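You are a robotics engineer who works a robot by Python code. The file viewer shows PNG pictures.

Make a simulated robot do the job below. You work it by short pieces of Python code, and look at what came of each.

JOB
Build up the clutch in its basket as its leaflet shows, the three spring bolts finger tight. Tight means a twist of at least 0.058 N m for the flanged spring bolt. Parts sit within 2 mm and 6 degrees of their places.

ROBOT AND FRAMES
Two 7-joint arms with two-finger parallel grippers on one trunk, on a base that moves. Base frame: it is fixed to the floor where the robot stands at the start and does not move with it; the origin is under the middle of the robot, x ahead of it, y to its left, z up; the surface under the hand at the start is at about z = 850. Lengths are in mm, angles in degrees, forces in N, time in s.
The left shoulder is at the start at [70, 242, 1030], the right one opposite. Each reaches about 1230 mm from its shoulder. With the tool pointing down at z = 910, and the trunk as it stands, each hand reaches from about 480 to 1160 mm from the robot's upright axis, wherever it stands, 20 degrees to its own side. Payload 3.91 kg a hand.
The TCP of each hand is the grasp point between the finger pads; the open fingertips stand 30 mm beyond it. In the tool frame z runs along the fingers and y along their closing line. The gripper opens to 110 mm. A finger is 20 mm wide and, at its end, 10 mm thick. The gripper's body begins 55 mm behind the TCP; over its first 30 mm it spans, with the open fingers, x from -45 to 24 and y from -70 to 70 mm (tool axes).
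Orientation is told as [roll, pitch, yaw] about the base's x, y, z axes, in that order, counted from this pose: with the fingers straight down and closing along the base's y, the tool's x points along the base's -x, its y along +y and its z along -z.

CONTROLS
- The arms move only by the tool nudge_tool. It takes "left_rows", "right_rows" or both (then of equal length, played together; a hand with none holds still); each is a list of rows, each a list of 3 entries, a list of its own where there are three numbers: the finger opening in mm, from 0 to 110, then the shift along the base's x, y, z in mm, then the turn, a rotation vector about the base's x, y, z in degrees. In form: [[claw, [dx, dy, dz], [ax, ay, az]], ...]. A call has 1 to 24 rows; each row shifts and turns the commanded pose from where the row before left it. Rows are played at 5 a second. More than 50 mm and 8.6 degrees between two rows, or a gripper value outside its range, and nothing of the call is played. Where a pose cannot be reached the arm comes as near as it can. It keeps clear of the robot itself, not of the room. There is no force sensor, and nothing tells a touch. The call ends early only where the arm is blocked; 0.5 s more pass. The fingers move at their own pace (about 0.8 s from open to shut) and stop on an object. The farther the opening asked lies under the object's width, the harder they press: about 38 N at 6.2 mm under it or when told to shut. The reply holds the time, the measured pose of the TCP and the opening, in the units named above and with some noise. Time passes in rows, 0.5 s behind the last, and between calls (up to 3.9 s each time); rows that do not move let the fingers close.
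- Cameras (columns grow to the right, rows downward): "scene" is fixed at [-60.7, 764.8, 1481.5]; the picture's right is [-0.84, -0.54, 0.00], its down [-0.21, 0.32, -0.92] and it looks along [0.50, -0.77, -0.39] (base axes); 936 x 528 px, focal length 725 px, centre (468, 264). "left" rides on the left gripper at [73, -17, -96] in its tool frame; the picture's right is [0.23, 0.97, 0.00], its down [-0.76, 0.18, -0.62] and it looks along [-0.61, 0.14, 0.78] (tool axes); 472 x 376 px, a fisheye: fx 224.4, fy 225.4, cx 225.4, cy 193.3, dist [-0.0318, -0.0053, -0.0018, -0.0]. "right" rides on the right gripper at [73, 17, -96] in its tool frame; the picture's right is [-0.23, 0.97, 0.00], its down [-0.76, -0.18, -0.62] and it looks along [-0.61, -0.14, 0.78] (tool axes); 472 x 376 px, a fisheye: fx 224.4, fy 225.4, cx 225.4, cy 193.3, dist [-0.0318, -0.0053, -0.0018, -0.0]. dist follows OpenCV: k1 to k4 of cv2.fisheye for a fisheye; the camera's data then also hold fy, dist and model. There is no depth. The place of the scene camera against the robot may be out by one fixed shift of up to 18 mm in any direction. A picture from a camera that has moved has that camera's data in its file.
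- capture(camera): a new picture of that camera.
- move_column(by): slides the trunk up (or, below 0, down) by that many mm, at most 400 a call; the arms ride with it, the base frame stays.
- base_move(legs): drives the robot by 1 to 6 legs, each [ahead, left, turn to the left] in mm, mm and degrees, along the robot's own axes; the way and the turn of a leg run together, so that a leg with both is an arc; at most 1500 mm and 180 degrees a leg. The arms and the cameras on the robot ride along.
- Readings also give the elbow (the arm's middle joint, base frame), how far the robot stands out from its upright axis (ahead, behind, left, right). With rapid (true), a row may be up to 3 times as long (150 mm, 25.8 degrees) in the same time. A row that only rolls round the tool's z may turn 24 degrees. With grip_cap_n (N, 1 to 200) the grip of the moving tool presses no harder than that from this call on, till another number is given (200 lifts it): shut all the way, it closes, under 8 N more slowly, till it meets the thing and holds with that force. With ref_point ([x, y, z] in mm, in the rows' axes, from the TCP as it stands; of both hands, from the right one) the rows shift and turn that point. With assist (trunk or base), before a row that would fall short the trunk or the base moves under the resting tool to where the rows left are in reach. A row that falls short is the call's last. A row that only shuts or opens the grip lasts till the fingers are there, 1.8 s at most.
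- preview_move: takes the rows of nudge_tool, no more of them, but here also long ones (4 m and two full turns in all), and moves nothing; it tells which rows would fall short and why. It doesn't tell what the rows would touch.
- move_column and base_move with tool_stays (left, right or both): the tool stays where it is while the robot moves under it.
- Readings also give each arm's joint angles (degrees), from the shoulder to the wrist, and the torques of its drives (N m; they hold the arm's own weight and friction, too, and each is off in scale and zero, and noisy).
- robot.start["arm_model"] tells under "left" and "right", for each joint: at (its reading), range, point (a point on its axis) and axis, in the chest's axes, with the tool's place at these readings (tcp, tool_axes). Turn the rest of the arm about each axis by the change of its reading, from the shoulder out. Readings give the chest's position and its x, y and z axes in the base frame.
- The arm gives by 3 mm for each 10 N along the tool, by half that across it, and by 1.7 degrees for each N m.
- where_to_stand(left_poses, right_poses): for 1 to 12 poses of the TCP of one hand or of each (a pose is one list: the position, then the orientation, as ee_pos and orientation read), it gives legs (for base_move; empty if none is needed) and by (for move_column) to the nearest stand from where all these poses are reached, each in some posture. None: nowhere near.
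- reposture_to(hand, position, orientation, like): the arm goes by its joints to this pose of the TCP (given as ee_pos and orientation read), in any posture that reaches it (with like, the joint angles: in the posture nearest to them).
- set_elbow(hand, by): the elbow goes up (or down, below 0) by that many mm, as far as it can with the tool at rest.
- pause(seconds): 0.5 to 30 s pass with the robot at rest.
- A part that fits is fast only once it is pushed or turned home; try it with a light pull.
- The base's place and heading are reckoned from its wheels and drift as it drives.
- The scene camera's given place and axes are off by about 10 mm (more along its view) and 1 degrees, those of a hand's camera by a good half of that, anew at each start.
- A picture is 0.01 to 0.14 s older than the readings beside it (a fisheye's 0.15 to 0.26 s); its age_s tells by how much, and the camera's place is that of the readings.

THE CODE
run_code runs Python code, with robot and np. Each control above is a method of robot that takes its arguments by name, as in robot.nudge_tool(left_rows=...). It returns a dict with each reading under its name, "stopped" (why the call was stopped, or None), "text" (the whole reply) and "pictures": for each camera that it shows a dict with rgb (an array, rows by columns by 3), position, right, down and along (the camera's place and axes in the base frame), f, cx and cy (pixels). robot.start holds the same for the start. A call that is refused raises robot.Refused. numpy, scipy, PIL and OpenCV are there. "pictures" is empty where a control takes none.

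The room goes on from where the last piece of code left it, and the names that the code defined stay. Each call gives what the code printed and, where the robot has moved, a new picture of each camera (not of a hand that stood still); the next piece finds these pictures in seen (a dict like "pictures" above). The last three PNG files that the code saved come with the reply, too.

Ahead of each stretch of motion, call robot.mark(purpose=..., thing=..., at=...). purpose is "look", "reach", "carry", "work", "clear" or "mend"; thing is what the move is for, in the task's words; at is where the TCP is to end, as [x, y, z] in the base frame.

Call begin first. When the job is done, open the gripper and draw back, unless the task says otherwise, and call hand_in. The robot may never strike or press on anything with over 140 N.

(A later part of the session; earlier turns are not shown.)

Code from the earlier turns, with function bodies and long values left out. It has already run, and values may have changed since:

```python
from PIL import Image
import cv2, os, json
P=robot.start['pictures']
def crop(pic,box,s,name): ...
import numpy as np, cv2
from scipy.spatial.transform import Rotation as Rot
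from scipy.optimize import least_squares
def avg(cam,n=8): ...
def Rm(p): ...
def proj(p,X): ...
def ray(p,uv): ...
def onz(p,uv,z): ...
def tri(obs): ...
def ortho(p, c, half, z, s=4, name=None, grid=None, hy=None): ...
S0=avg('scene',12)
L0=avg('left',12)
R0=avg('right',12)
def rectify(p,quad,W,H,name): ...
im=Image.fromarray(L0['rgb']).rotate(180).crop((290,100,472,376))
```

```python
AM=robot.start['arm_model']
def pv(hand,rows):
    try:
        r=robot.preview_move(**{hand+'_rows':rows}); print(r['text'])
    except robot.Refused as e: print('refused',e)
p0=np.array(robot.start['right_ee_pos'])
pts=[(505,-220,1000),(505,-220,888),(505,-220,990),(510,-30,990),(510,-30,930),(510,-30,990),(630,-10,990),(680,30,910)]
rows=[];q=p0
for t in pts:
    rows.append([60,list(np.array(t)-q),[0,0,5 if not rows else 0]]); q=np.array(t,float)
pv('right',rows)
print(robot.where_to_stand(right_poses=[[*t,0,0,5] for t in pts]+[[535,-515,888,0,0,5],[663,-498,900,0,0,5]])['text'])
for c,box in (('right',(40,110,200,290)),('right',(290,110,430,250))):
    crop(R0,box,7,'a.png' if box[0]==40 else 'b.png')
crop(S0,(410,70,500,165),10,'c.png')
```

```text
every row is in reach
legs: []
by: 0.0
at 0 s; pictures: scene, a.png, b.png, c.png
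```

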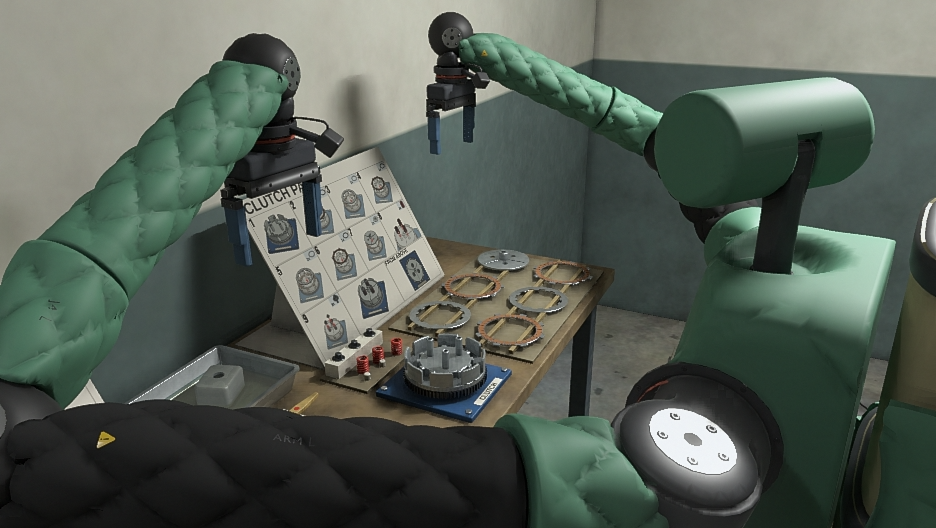

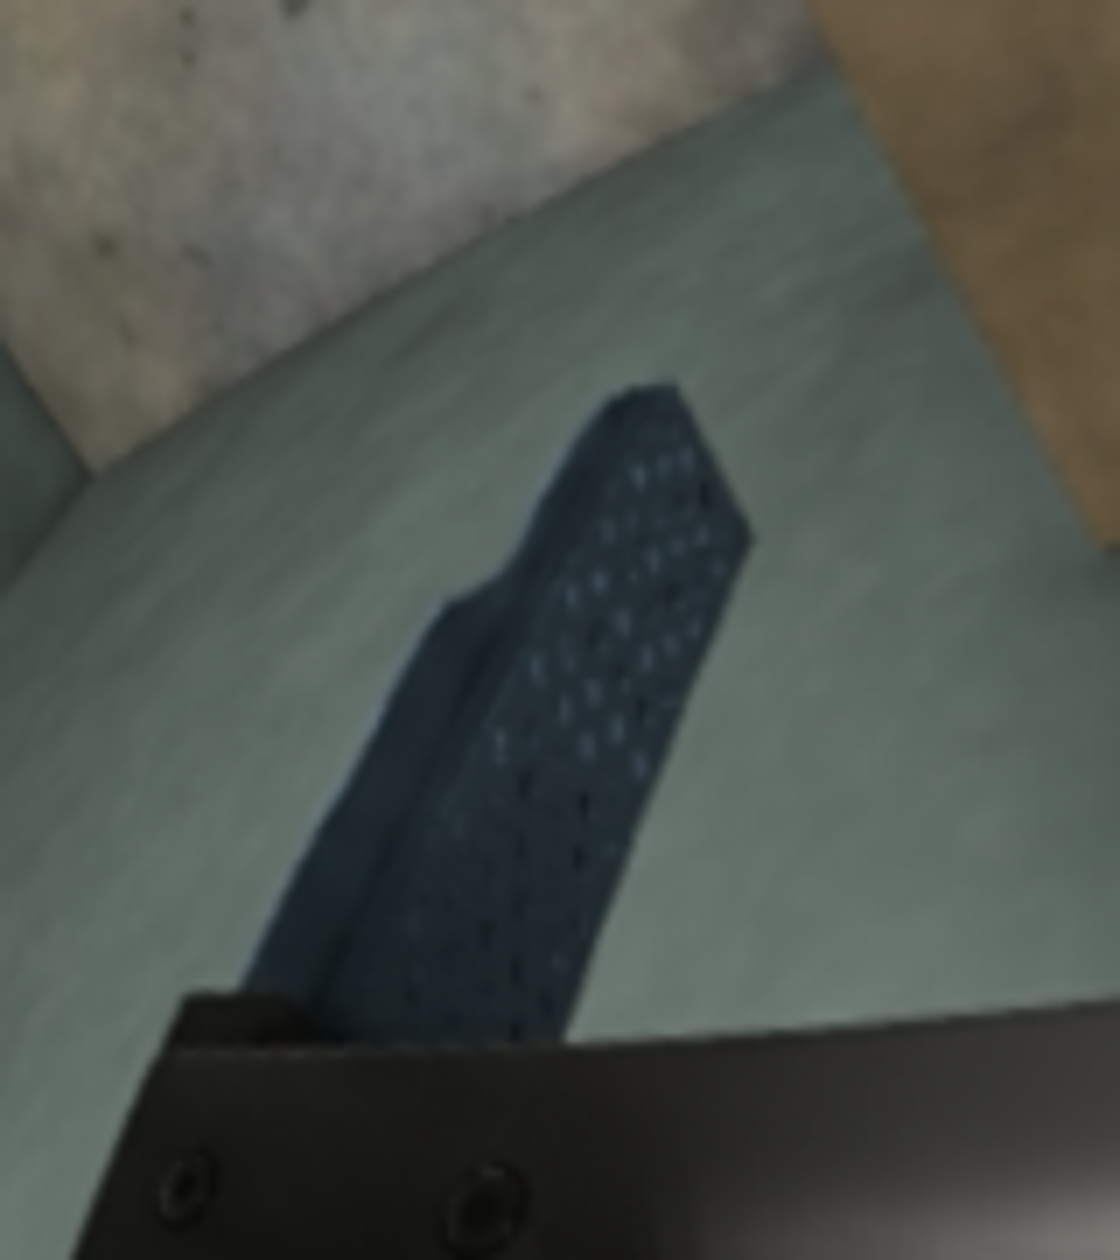

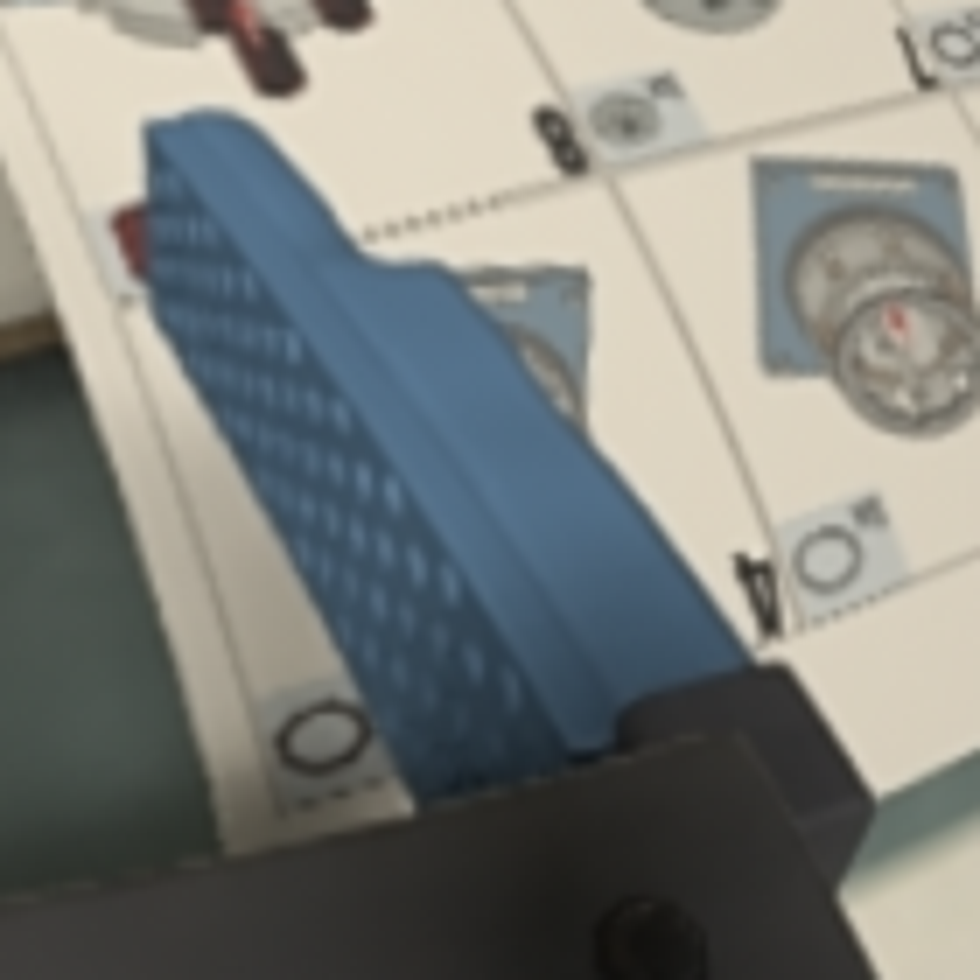

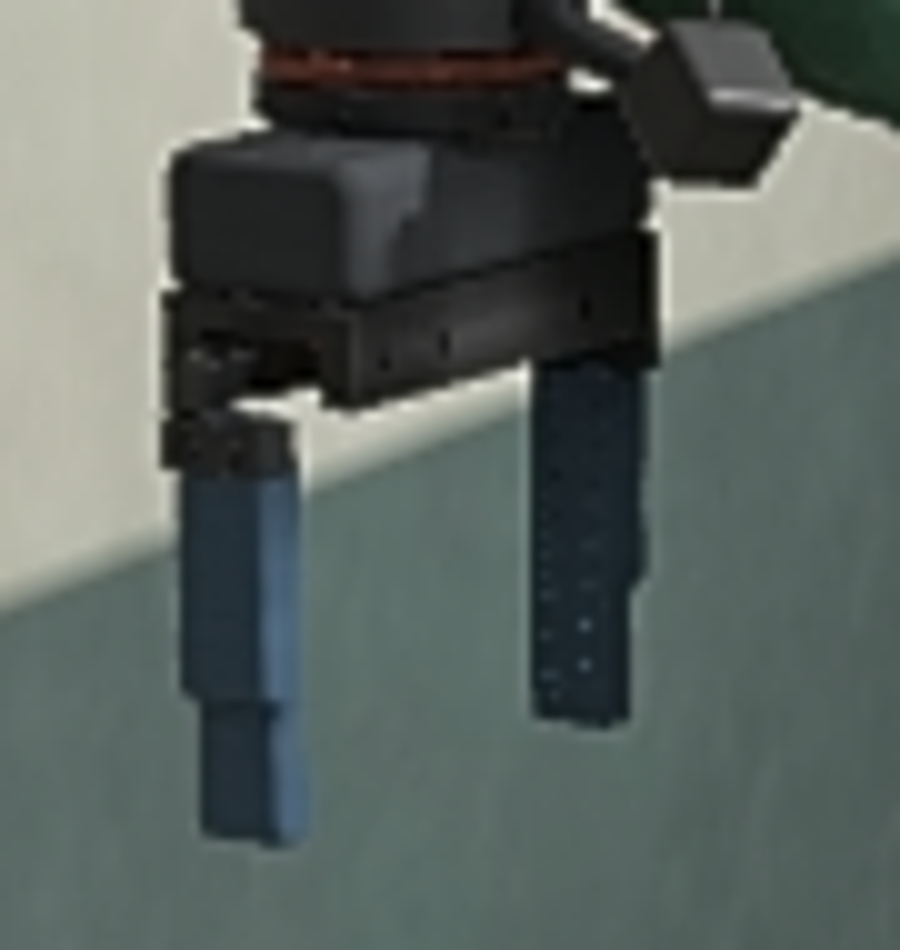

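```python
CMD={'right':dict(p=np.array(robot.start['right_ee_pos'],float),R=Rot.identity(),w=110.),'left':dict(p=np.array(robot.start['left_ee_pos'],float),R=Rot.identity(),w=110.)}
LAST=robot.start; LOG=[]
def yawR(y): return Rot.from_euler('z',y,degrees=True)
def cyaw(hand='right'): return CMD[hand].get('yaw',0.)
def show(r,hand='right'):
    print('t',r['clock'],'stop',r['stopped'],'pos',r[hand+'_ee_pos'],'ori',r[hand+'_orientation'],'w',r[hand+'_width'],'| cmd',np.round(CMD[hand]['p'],2),round(cyaw(hand),2))
    print('   q',r[hand+'_joint angles'],'tau',r[hand+'_joint torques'],'chest',r['chest position'])
def play(poses,hand='right',quiet=False,**kw):
    # poses: list of (p,yaw,w)
    global LAST
    c=CMD[hand]; rows=[]; p=c['p'].copy(); y=cyaw(hand)
    for P_,Y_,W_ in poses:
        rows.append([float(W_),[float(v) for v in np.array(P_)-p],[0.,0.,float(Y_-y)]]); p=np.array(P_,float); y=float(Y_)
    for i in range(0,len(rows),24):
        r=robot.nudge_tool(**{hand+'_rows':rows[i:i+24]},**kw)
        j=min(i+24,len(rows))-1
        c['p']=np.array(poses[j][0],float); c['yaw']=float(poses[j][1]); c['w']=float(poses[j][2]); LAST=r; LOG.append(r)
        if r['stopped']: print(r['text']); break
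    if not quiet: show(r,hand)
    return r
def path(wps,yaw=None,w=None,hand='right',v=35.,rad=25.,n=None,yr=(0,1),wr=(0,.8),slow_end=None):
    # rounded polyline through wps with eased speed; yaw and opening change on the way
    c=CMD[hand]; pts=[c['p']]+[np.array(q,float) for q in wps]
    dense=[pts[0]]
    for i in range(1,len(pts)-1):
        a,b,d=pts[i-1],pts[i],pts[i+1]; l1=np.linalg.norm(b-a); l2=np.linalg.norm(d-b); r_=min(rad,l1*(.95 if i==1 else .5),l2*(.95 if i==len(pts)-2 else .5))
        s=b+(a-b)/max(l1,1e-9)*r_; e=b+(d-b)/max(l2,1e-9)*r_
        for t in np.linspace(0,1,12): dense.append((1-t)**2*s+2*t*(1-t)*b+t*t*e)
    dense.append(pts[-1]); dense=np.array(dense)
    L=np.r_[0,np.cumsum(np.linalg.norm(np.diff(dense,axis=0),axis=1)+1e-9)]
    y0=cyaw(hand); y1=y0 if yaw is None else yaw; w0=c['w']; w1=w0 if w is None else w
    n=n or max(1,int(np.ceil(max(L[-1]*1.3/v,abs(y1-y0)*1.3/8.0/(yr[1]-yr[0])))))
    out=[]
    for k in range(1,n+1):
        t=k/n; s=.45*t+.55*(3*t*t-2*t**3)
        P_=np.array([np.interp(s*L[-1],L,dense[:,j]) for j in range(3)])
        out.append((P_,y0+(y1-y0)*np.clip((s-yr[0])/(yr[1]-yr[0]),0,1),w0+(w1-w0)*np.clip((s-wr[0])/(wr[1]-wr[0]),0,1)))
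    return out
PICS={}
def snap(name,hand='right',n=8):
    p=avg(hand,n); p['ee']=np.array(LAST[hand+'_ee_pos']); p['ori']=np.array(LAST[hand+'_orientation']); p['w']=LAST[hand+'_width']; p['cmd']=CMD[hand]['p'].copy(); p['cyaw']=cyaw(hand); p['q']=LAST[hand+'_joint angles']; p['read']={k:v for k,v in LAST.items() if k not in('pictures','arm_model')}
    PICS[name]=p; return p
def big(p,name='a.png',s=3,rot=True):
    im=Image.fromarray(p['rgb']); im=im.resize((im.width*s,im.height*s),Image.BICUBIC); im.save(name)
snap('r0')
robot.mark(purpose='reach',thing='first friction plate',at=[505,-220,890])
r=play(path([(610,-310,1055)],yaw=3,w=80,wr=(0,1)))
p=snap('r1'); big(p)
print(p['position']-p['ee'],Rm(p))
```

```text
t 3.2 stop None pos [608.9, -308.2, 1056.8] ori [0.0, 0.0, 3.2] w 79.9 | cmd [ 610. -310. 1055.] 3.0
   q [110.8, 63.5, -87.6, 121.3, -71.3, 102.6, -123.2] tau [31.6, -9.32, 18.46, -4.09, 0.16, -0.11, 0.17] chest [8.8, -0.0, 1031.4]
[-74.1  11.7  95.5] [[ 1.70787234e-01  9.85307919e-01  1.61959706e-04]
 [ 7.70280580e-01 -1.33618209e-01  6.23549518e-01]
 [ 6.14409919e-01 -1.06369543e-01 -7.81783840e-01]]
at 3 s; pictures: scene, right, a.png
```

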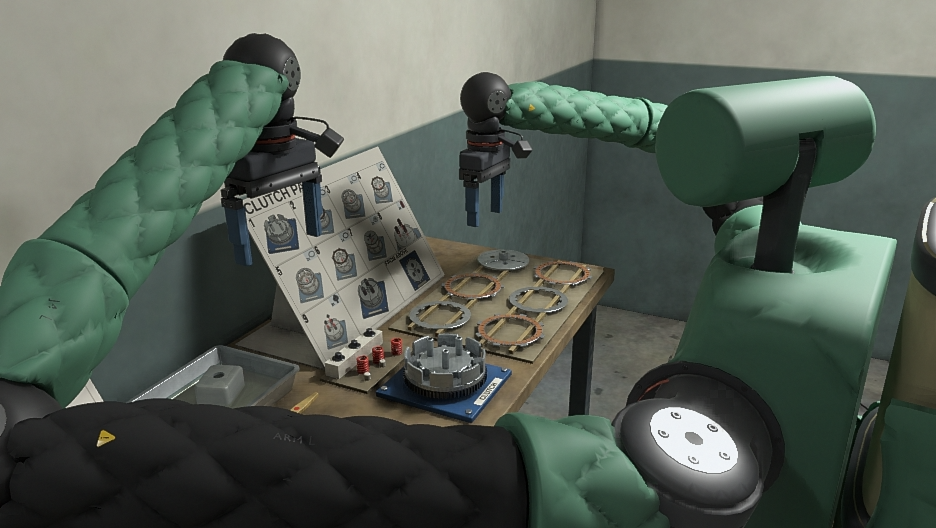

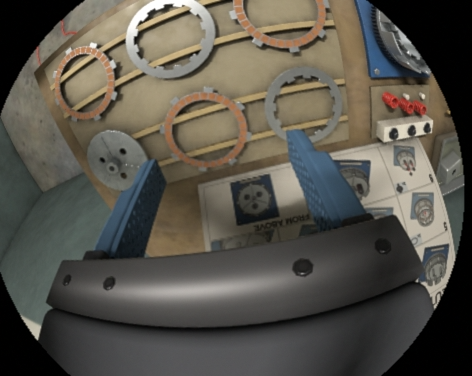

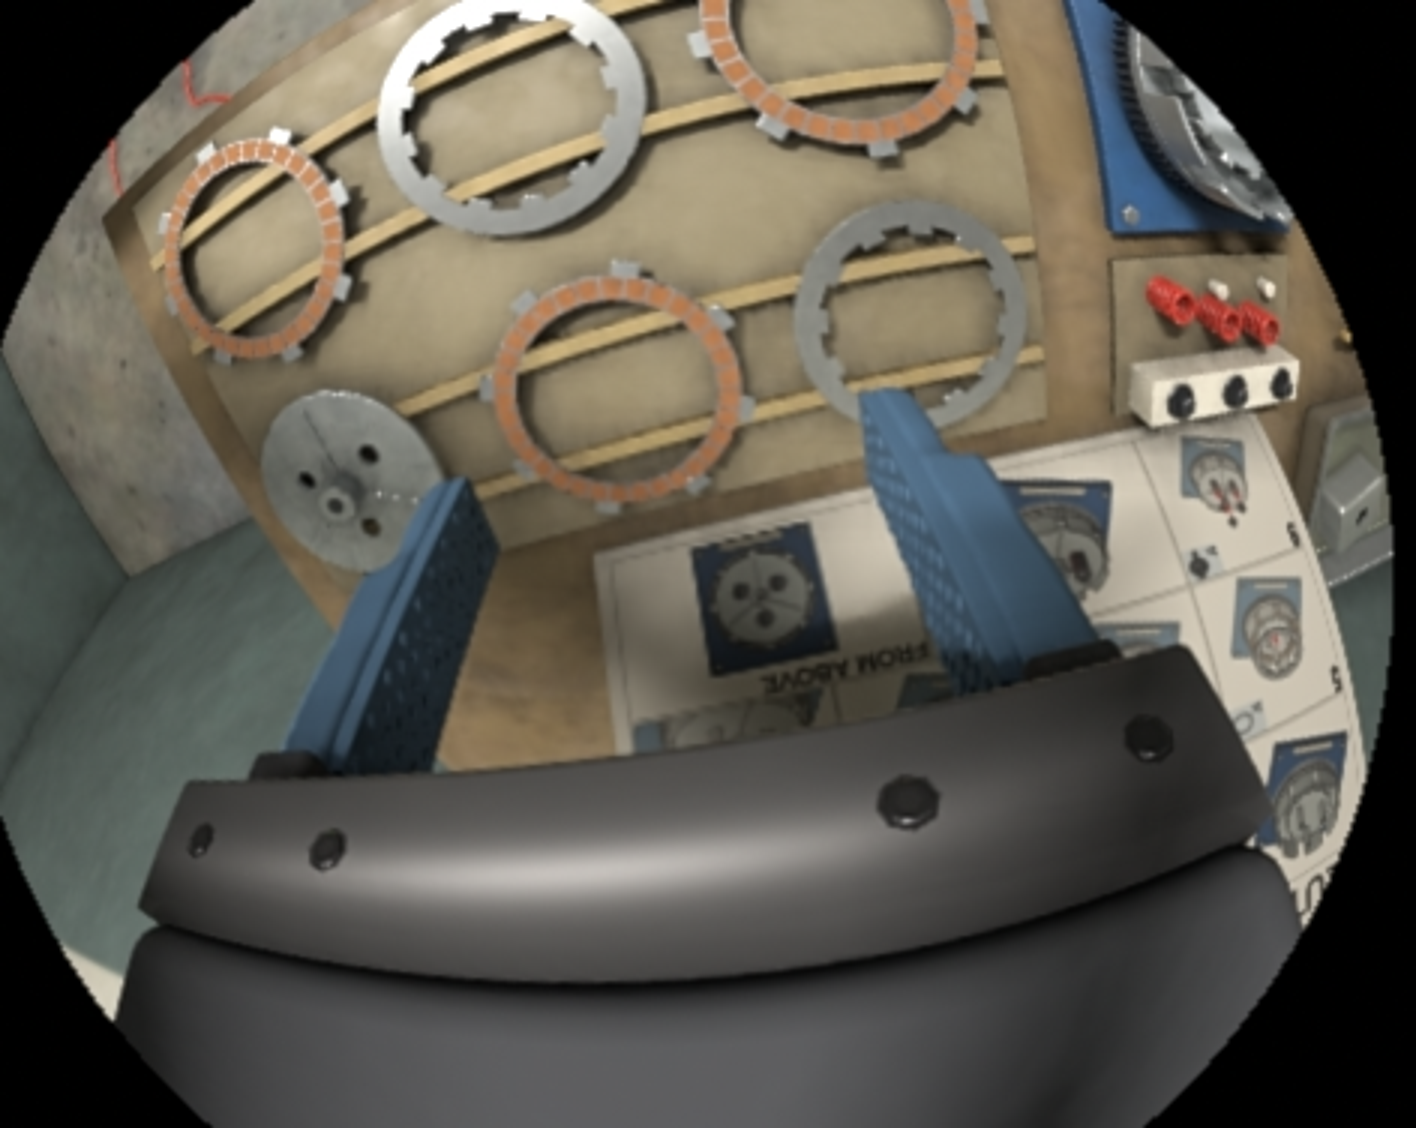

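```python
r=play(path([(505,-220,985)],yaw=5,w=62))
p=snap('r2'); big(p)
print(p['position']-p['ee'],Rm(p))
ortho(p,(560,-180),150,862,s=3.5,name='b.png',grid=50,hy=230)
ortho(PICS['r1'],(590,-350),140,862,s=3.5,name='c.png',grid=50,hy=230)
```

```text
t 5.2 stop None pos [504.2, -221.3, 988.2] ori [0.1, -0.1, 4.9] w 62.3 | cmd [ 505. -220.  985.] 5.0
   q [108.4, 60.8, -88.7, 137.1, -71.6, 94.9, -107.7] tau [28.89, -6.74, 18.22, -4.87, 0.2, -0.2, -0.01] chest [8.2, -0.7, 1030.1]
[-73.9  11.1  95.6] [[ 0.14278232  0.98975268  0.00168421]
 [ 0.77331081 -0.11262002  0.62394481]
 [ 0.61774073 -0.08778587 -0.78146659]]
at 5 s; pictures: scene, right, a.png, b.png, c.png
```

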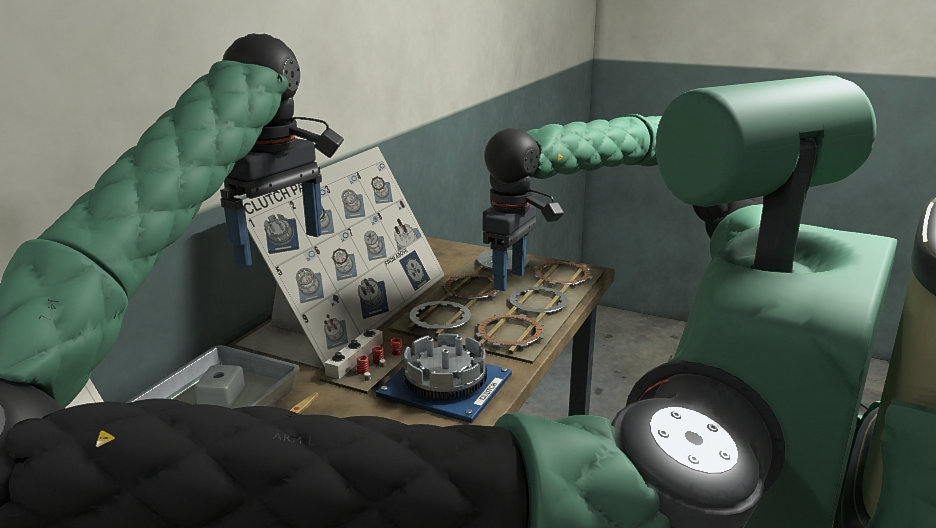

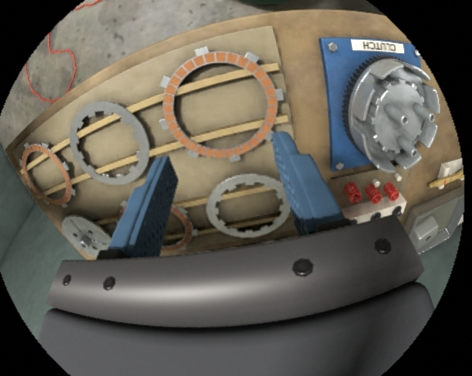

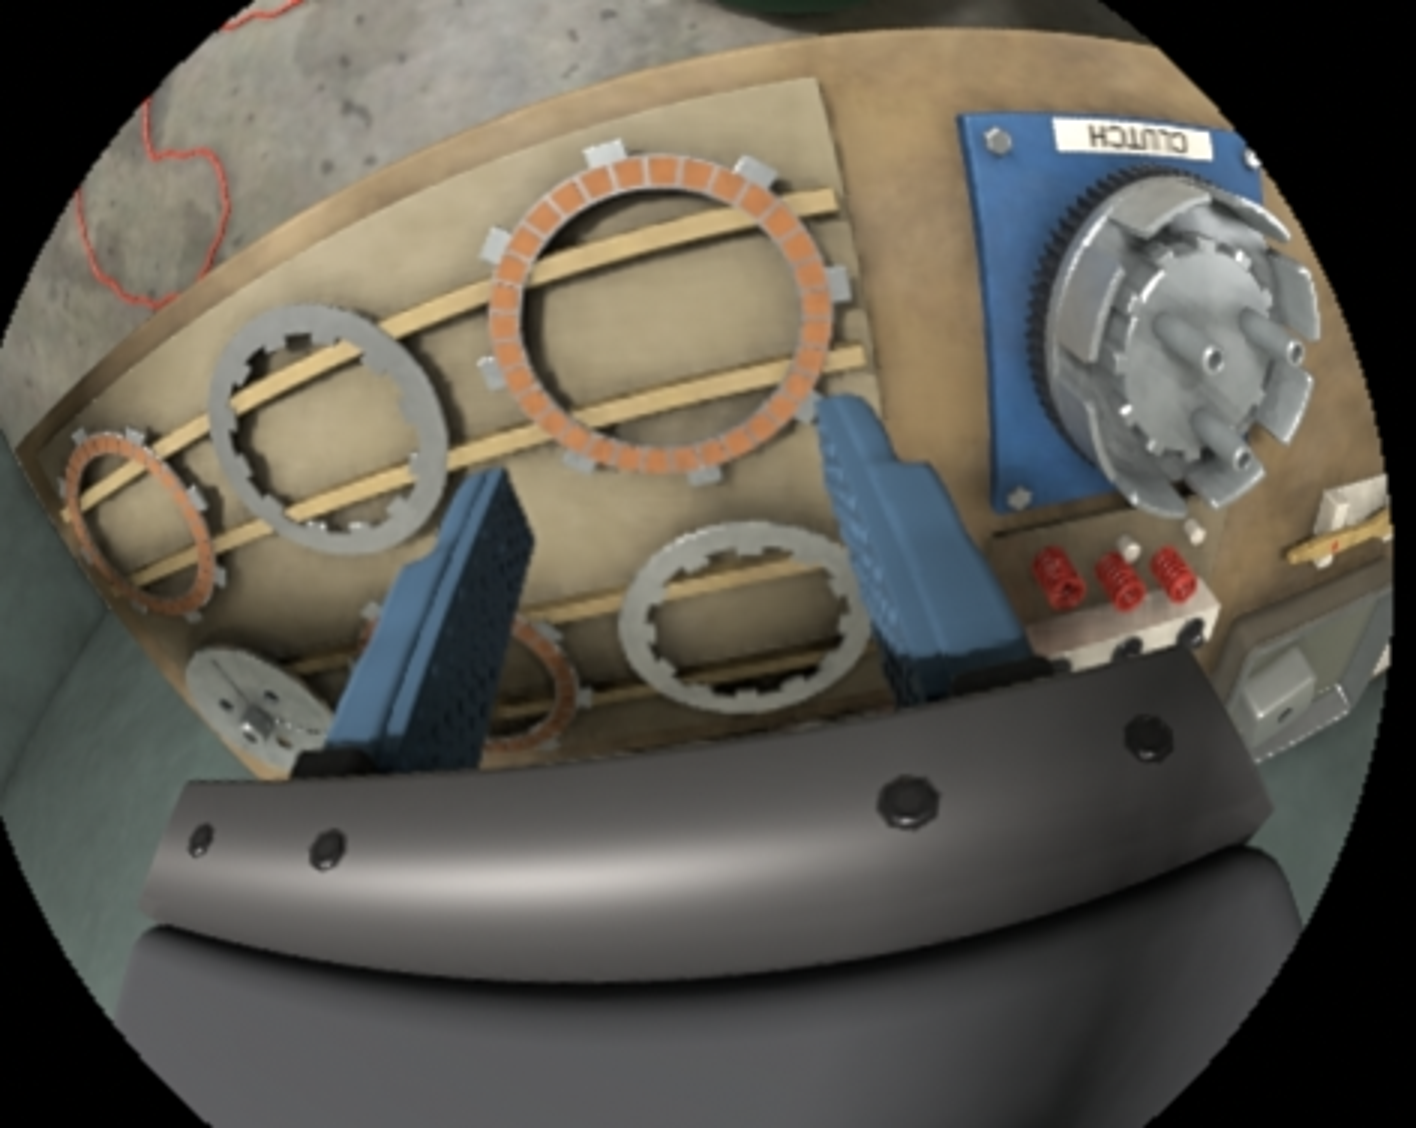

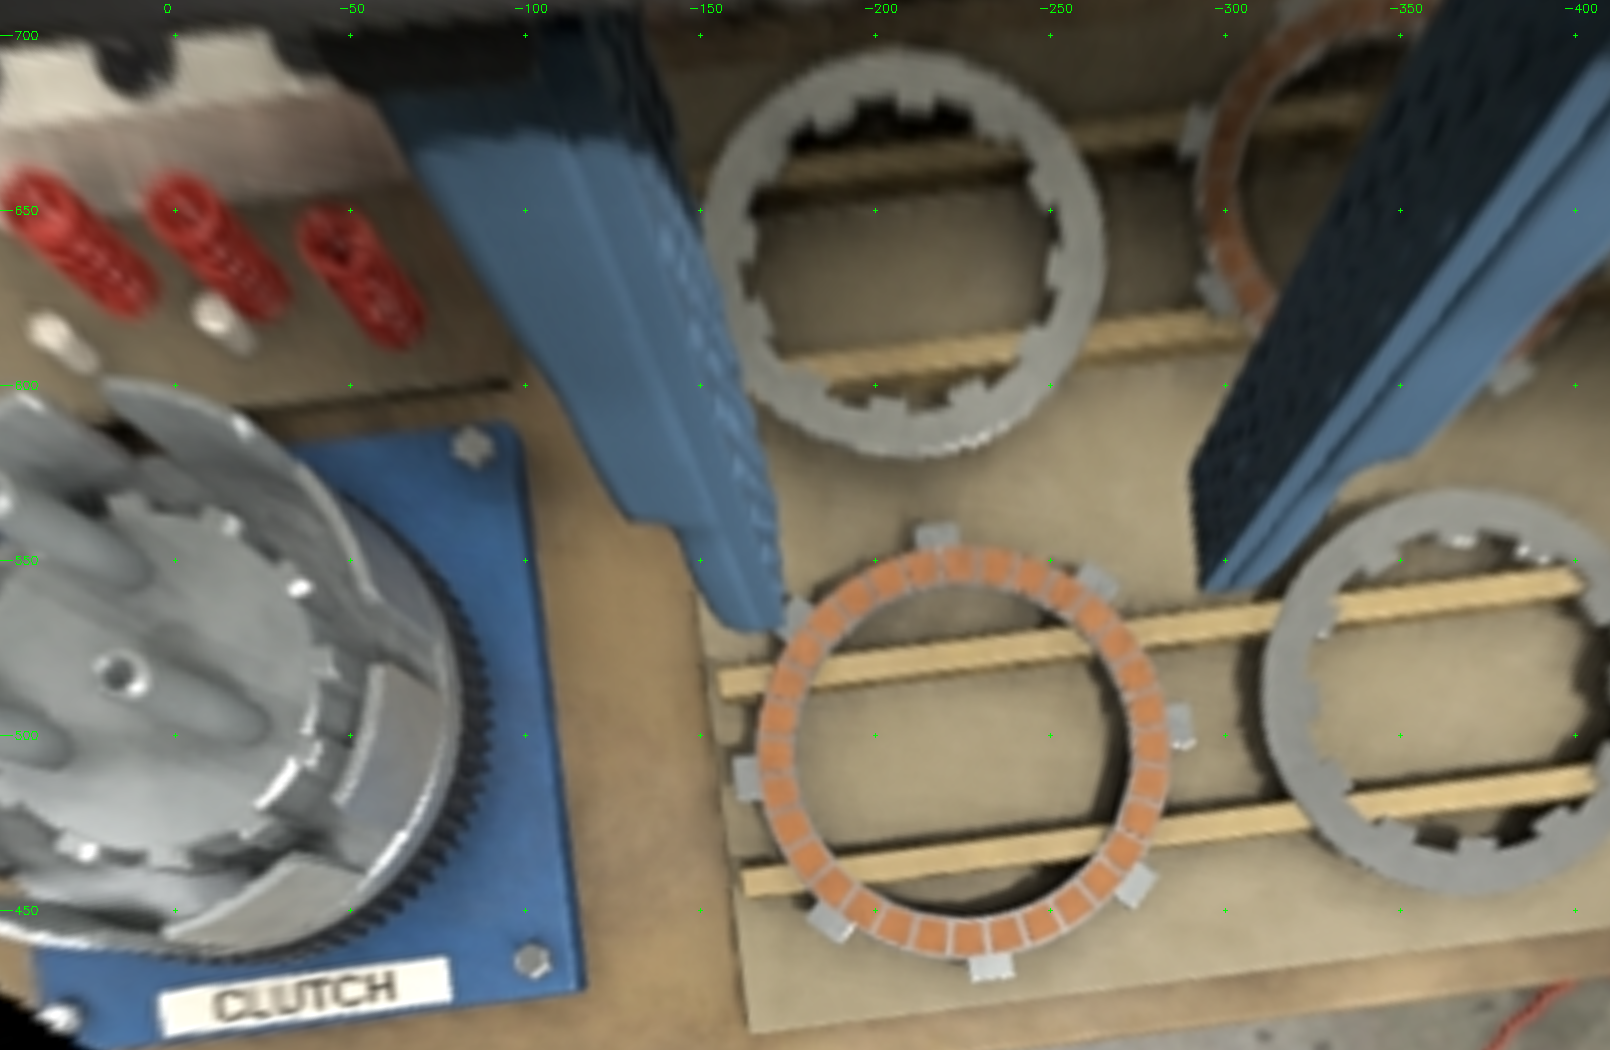

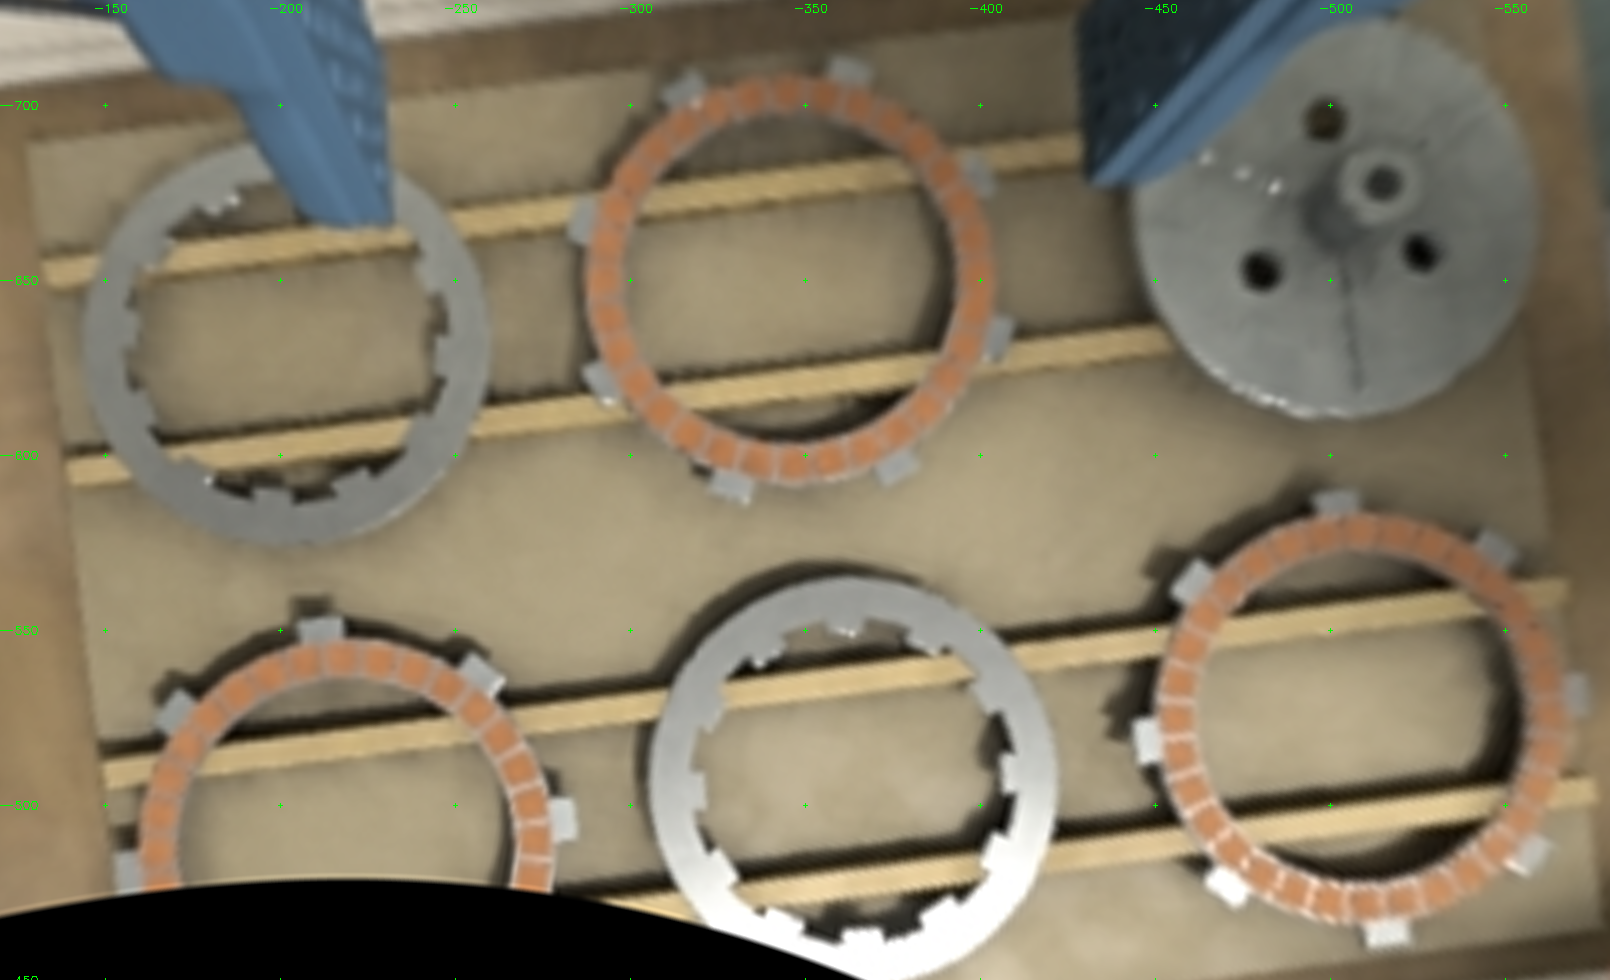

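```python
from scipy.ndimage import map_coordinates, gaussian_filter, gaussian_filter1d
MOUNT=np.zeros(6)   # rotvec (deg, camera axes), shift (mm, camera axes)
def cam(p,m=None,d=None):
    m=MOUNT if m is None else m
    R=Rm(p); pos=p['position']+m[3:]@R; R2=Rot.from_rotvec(m[:3],degrees=True).as_matrix()@R
    if d is not None:
        pos=pos+d[:3]
        if len(d)>3: R2=R2@Rot.from_rotvec(d[3:],degrees=True).as_matrix().T
    q=dict(p); q['position']=pos; q['right'],q['down'],q['along']=R2; return q
def chan(p,c):
    key='ch_'+c
    if key not in p:
        f=p['rgbf']; R_,G_,B_=f[...,0],f[...,1],f[...,2]
        if c=='orange': v=(R_-G_)/(f.sum(-1)+30)*600
        elif c=='gray': v=f.mean(-1)
        elif c=='blue': v=(B_-R_)/(f.sum(-1)+30)*600
        elif c=='bluelin': v=(B_-R_)*1.5
        elif c=='redlin': v=(R_-G_)*1.5
        p[key]=v
    return p[key]
def gripmask(p):
    if 'gm' in p: return p['gm']
    f=p['rgbf']; H,W=f.shape[:2]; m=np.zeros((H,W),np.uint8)
    cv2.fillPoly(m,[np.array([[0,270],[60,257],[85,248],[200,250],[340,218],[400,210],[428,265],[472,290],[472,376],[0,376]])],1)
    yy,xx=np.mgrid[:H,:W]; m[np.hypot(xx-p['cx'],yy-p['cy'])>232]=1
    pc=dict(p); pc['position']=np.array([73.,17,-96]); pc['right'],pc['down'],pc['along']=RT0; pc=cam(pc)
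    for s in (1,-1):
        for (z0,z1,t,hw) in ((-55,6,17,11),(0,30,10,10)):
            B=np.array([[x,s*(p['w']/2+y),z] for x in(-hw,hw) for y in (0,t) for z in np.linspace(z0,z1,5)])
            cv2.fillConvexPoly(m,cv2.convexHull(proj(pc,B).round().astype(np.int32)),1)
    p['gm']=cv2.dilate(m,np.ones((7,7),np.uint8)); return p['gm']
RT0=Rm(PICS['r0'])@np.diag([-1,1,-1.])   # camera axes in tool axes
print(RT0)
def measure(p,c,X,N,ch,pol,k=3.,thr=3.,mask=True):
    uv=proj(c,X); 
    T=N[1] if isinstance(N,tuple) else np.cross(N,[0,0,1.]); N=N[0] if isinstance(N,tuple) else N
    t=proj(c,X+.2*T)-uv; t/=np.linalg.norm(t,axis=1)[:,None]+1e-12; n=np.stack([-t[:,1],t[:,0]],1)
    n*=np.sign(((proj(c,X+.2*N)-uv)*n).sum(1))[:,None]
    s=np.arange(-k-1.5,k+1.51,.25); im=chan(p,ch); prof=0
    for o in (-.6,0,.6):
        Q=uv[:,None]+s[None,:,None]*n[:,None]+o*t[:,None]
        prof=prof+map_coordinates(im,[Q[...,1],Q[...,0]],order=3,mode='nearest')/3
    g=gaussian_filter1d(prof,2.0,axis=1,order=1)*4; g=np.abs(g) if pol==0 else g*pol
    gi=g[:,6:-6]; i=gi.argmax(1)+6; a=np.arange(len(X)); g0=g[a,i]; den=g[a,i-1]-2*g0+g[a,i+1]
    off=s[i]+.25*np.clip(.5*(g[a,i-1]-g[a,i+1])/np.where(den==0,1,den),-1,1)
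    ok=(g0>thr)&(i>6)&(i<len(s)-7)&(uv[:,0]>3)&(uv[:,1]>3)&(uv[:,0]<im.shape[1]-4)&(uv[:,1]<im.shape[0]-4)
    if mask and p.get('model')=='fisheye':
        gm=gripmask(p); ok&=gm[np.clip(uv[:,1].round().astype(int),0,375),np.clip(uv[:,0].round().astype(int),0,471)]==0
    return uv+off[:,None]*n,n,ok
def fit(P,free,model,ks=(4,2.5,1.5),prior=None,verbose=True,fs=.3):
    # model(P)-> list of (pic, cam, X, N, chan, pol[, sel])
    P={k:np.array(v,float) for k,v in P.items()}
    def pack(P): return np.concatenate([np.atleast_1d(P[k]) for k in free])
    def unpack(x):
        Q=dict(P); i=0
        for k in free:
            n=P[k].size; Q[k]=x[i:i+n].reshape(P[k].shape); i+=n
        return Q
    for k in ks:
        E=model(P); M=[]
        for e in E:
            tg,n,ok=measure(e[0],e[1],e[2],e[3],e[4],e[5],k)
            if len(e)>6: ok&=e[6]
            M.append((tg,n,ok))
        def res(x):
            Q=unpack(x); out=[((proj(e[1],e[2][m[2]])-m[0][m[2]])*m[1][m[2]]).sum(1) for e,m in zip(model(Q),M)]
            if prior: out.append(np.atleast_1d(prior(Q))*fs)
            return np.concatenate(out)
        s=least_squares(res,pack(P),loss='soft_l1',f_scale=fs,x_scale=1.0,diff_step=None,max_nfev=25); P=unpack(s.x)
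    r=res(s.x)
    if verbose:
        sd=np.sqrt(np.diag(np.linalg.pinv(s.jac.T@s.jac)))*1.48*np.median(np.abs(r)); i=0
        print('n',len(r),'mad px',round(1.48*np.median(np.abs(r)),3))
        for k in free:
            n=P[k].size; print('  ',k,np.round(P[k],2),'+-',np.round(sd[i:i+n],2)); i+=n
    P['_M']=None; fit.last=(model(P),M); del P['_M']
    return P
def drawfit(p,name,s=4,box=None,E=None):
    E_,M=fit.last; box=box or (0,0,p['rgb'].shape[1],p['rgb'].shape[0])
    im=np.array(Image.fromarray(p['rgb']).crop(box).resize(((box[2]-box[0])*s,(box[3]-box[1])*s),Image.BICUBIC))
    for j,e in enumerate(E or E_):
        if e[0] is not p: continue
        uv=(proj(e[1],e[2])+.5-box[:2])*s-.5
        for i,q in enumerate(uv):
            ok=True if E else M[j][2][i]
            cv2.circle(im,(int(round(q[0])),int(round(q[1]))),1,(0,255,0) if ok else (255,0,255),-1)
    Image.fromarray(im).save(name)
def circ(c,r,z,ang):
    a=np.radians(ang); n=np.stack([np.cos(a),np.sin(a),0*a],1); return np.array([c[0],c[1],z])+r*n,n
def hidden(c,X,N): return ((c['position']-X)*N).sum(1)<0
A=np.arange(0,360,4.)
def model1(P):
    E=[]
    for nm in ('r0','r1','r2'):
        p=PICS[nm]; c=cam(p,np.r_[P['rot'],0,0,0],P.get('d'+nm))
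        for k in ('F1','F2','F3'):
            X,N=circ(P[k],P['rp'][1],P['zf'],A); E.append((p,c,X,N,'redlin',-1))
            X,N=circ(P[k],P['rp'][0],P['zf'],A); E.append((p,c,X,-N,'redlin',-1))
        for k in ('S1','S2'):
            X,N=circ(P[k],P['rs'],P['zs'],A); E.append((p,c,X,N,'bluelin',-1,hidden(c,X,N)))
    return E
P1=dict(rot=[0,0,0],F1=[493,-222],F2=[646,-344],F3=[525,-503],S1=[632,-205],S2=[508,-362],rp=[47.5,56],zf=869.,rs=56.5,zs=868.)
P1=fit(P1,['F1','F2','F3','S1','S2','rp','zf','rs','zs','rot'],model1,ks=(4,4,2.5,1.5))
for nm,f in zip(('r0','r1','r2'),'abc'): drawfit(PICS[nm],f+'.png',4,(0,0,400,260))
```

```text
[[-2.27297126e-01  9.73825452e-01  7.90213748e-05]
 [-7.62305786e-01 -1.77876578e-01 -6.22293992e-01]
 [-6.05991672e-01 -1.41505874e-01  7.82783611e-01]]
n 1137 mad px 0.31
   F1 [ 495.57 -225.6 ] +- [0.19 0.13]
   F2 [ 651.24 -346.38] +- [0.28 0.18]
   F3 [ 530.74 -502.68] +- [0.28 0.21]
   S1 [ 633.25 -207.32] +- [0.29 0.26]
   S2 [ 513.11 -362.9 ] +- [0.27 0.19]
   rp [46.65 55.45] +- [0.03 0.04]
   zf 875.2 +- [0.14]
   rs 56.41 +- [0.09]
   zs 873.86 +- [0.25]
   rot [1.01 0.09 0.26] +- [0.05 0.04 0.02]
at 5 s; pictures: a.png, b.png, c.png
```

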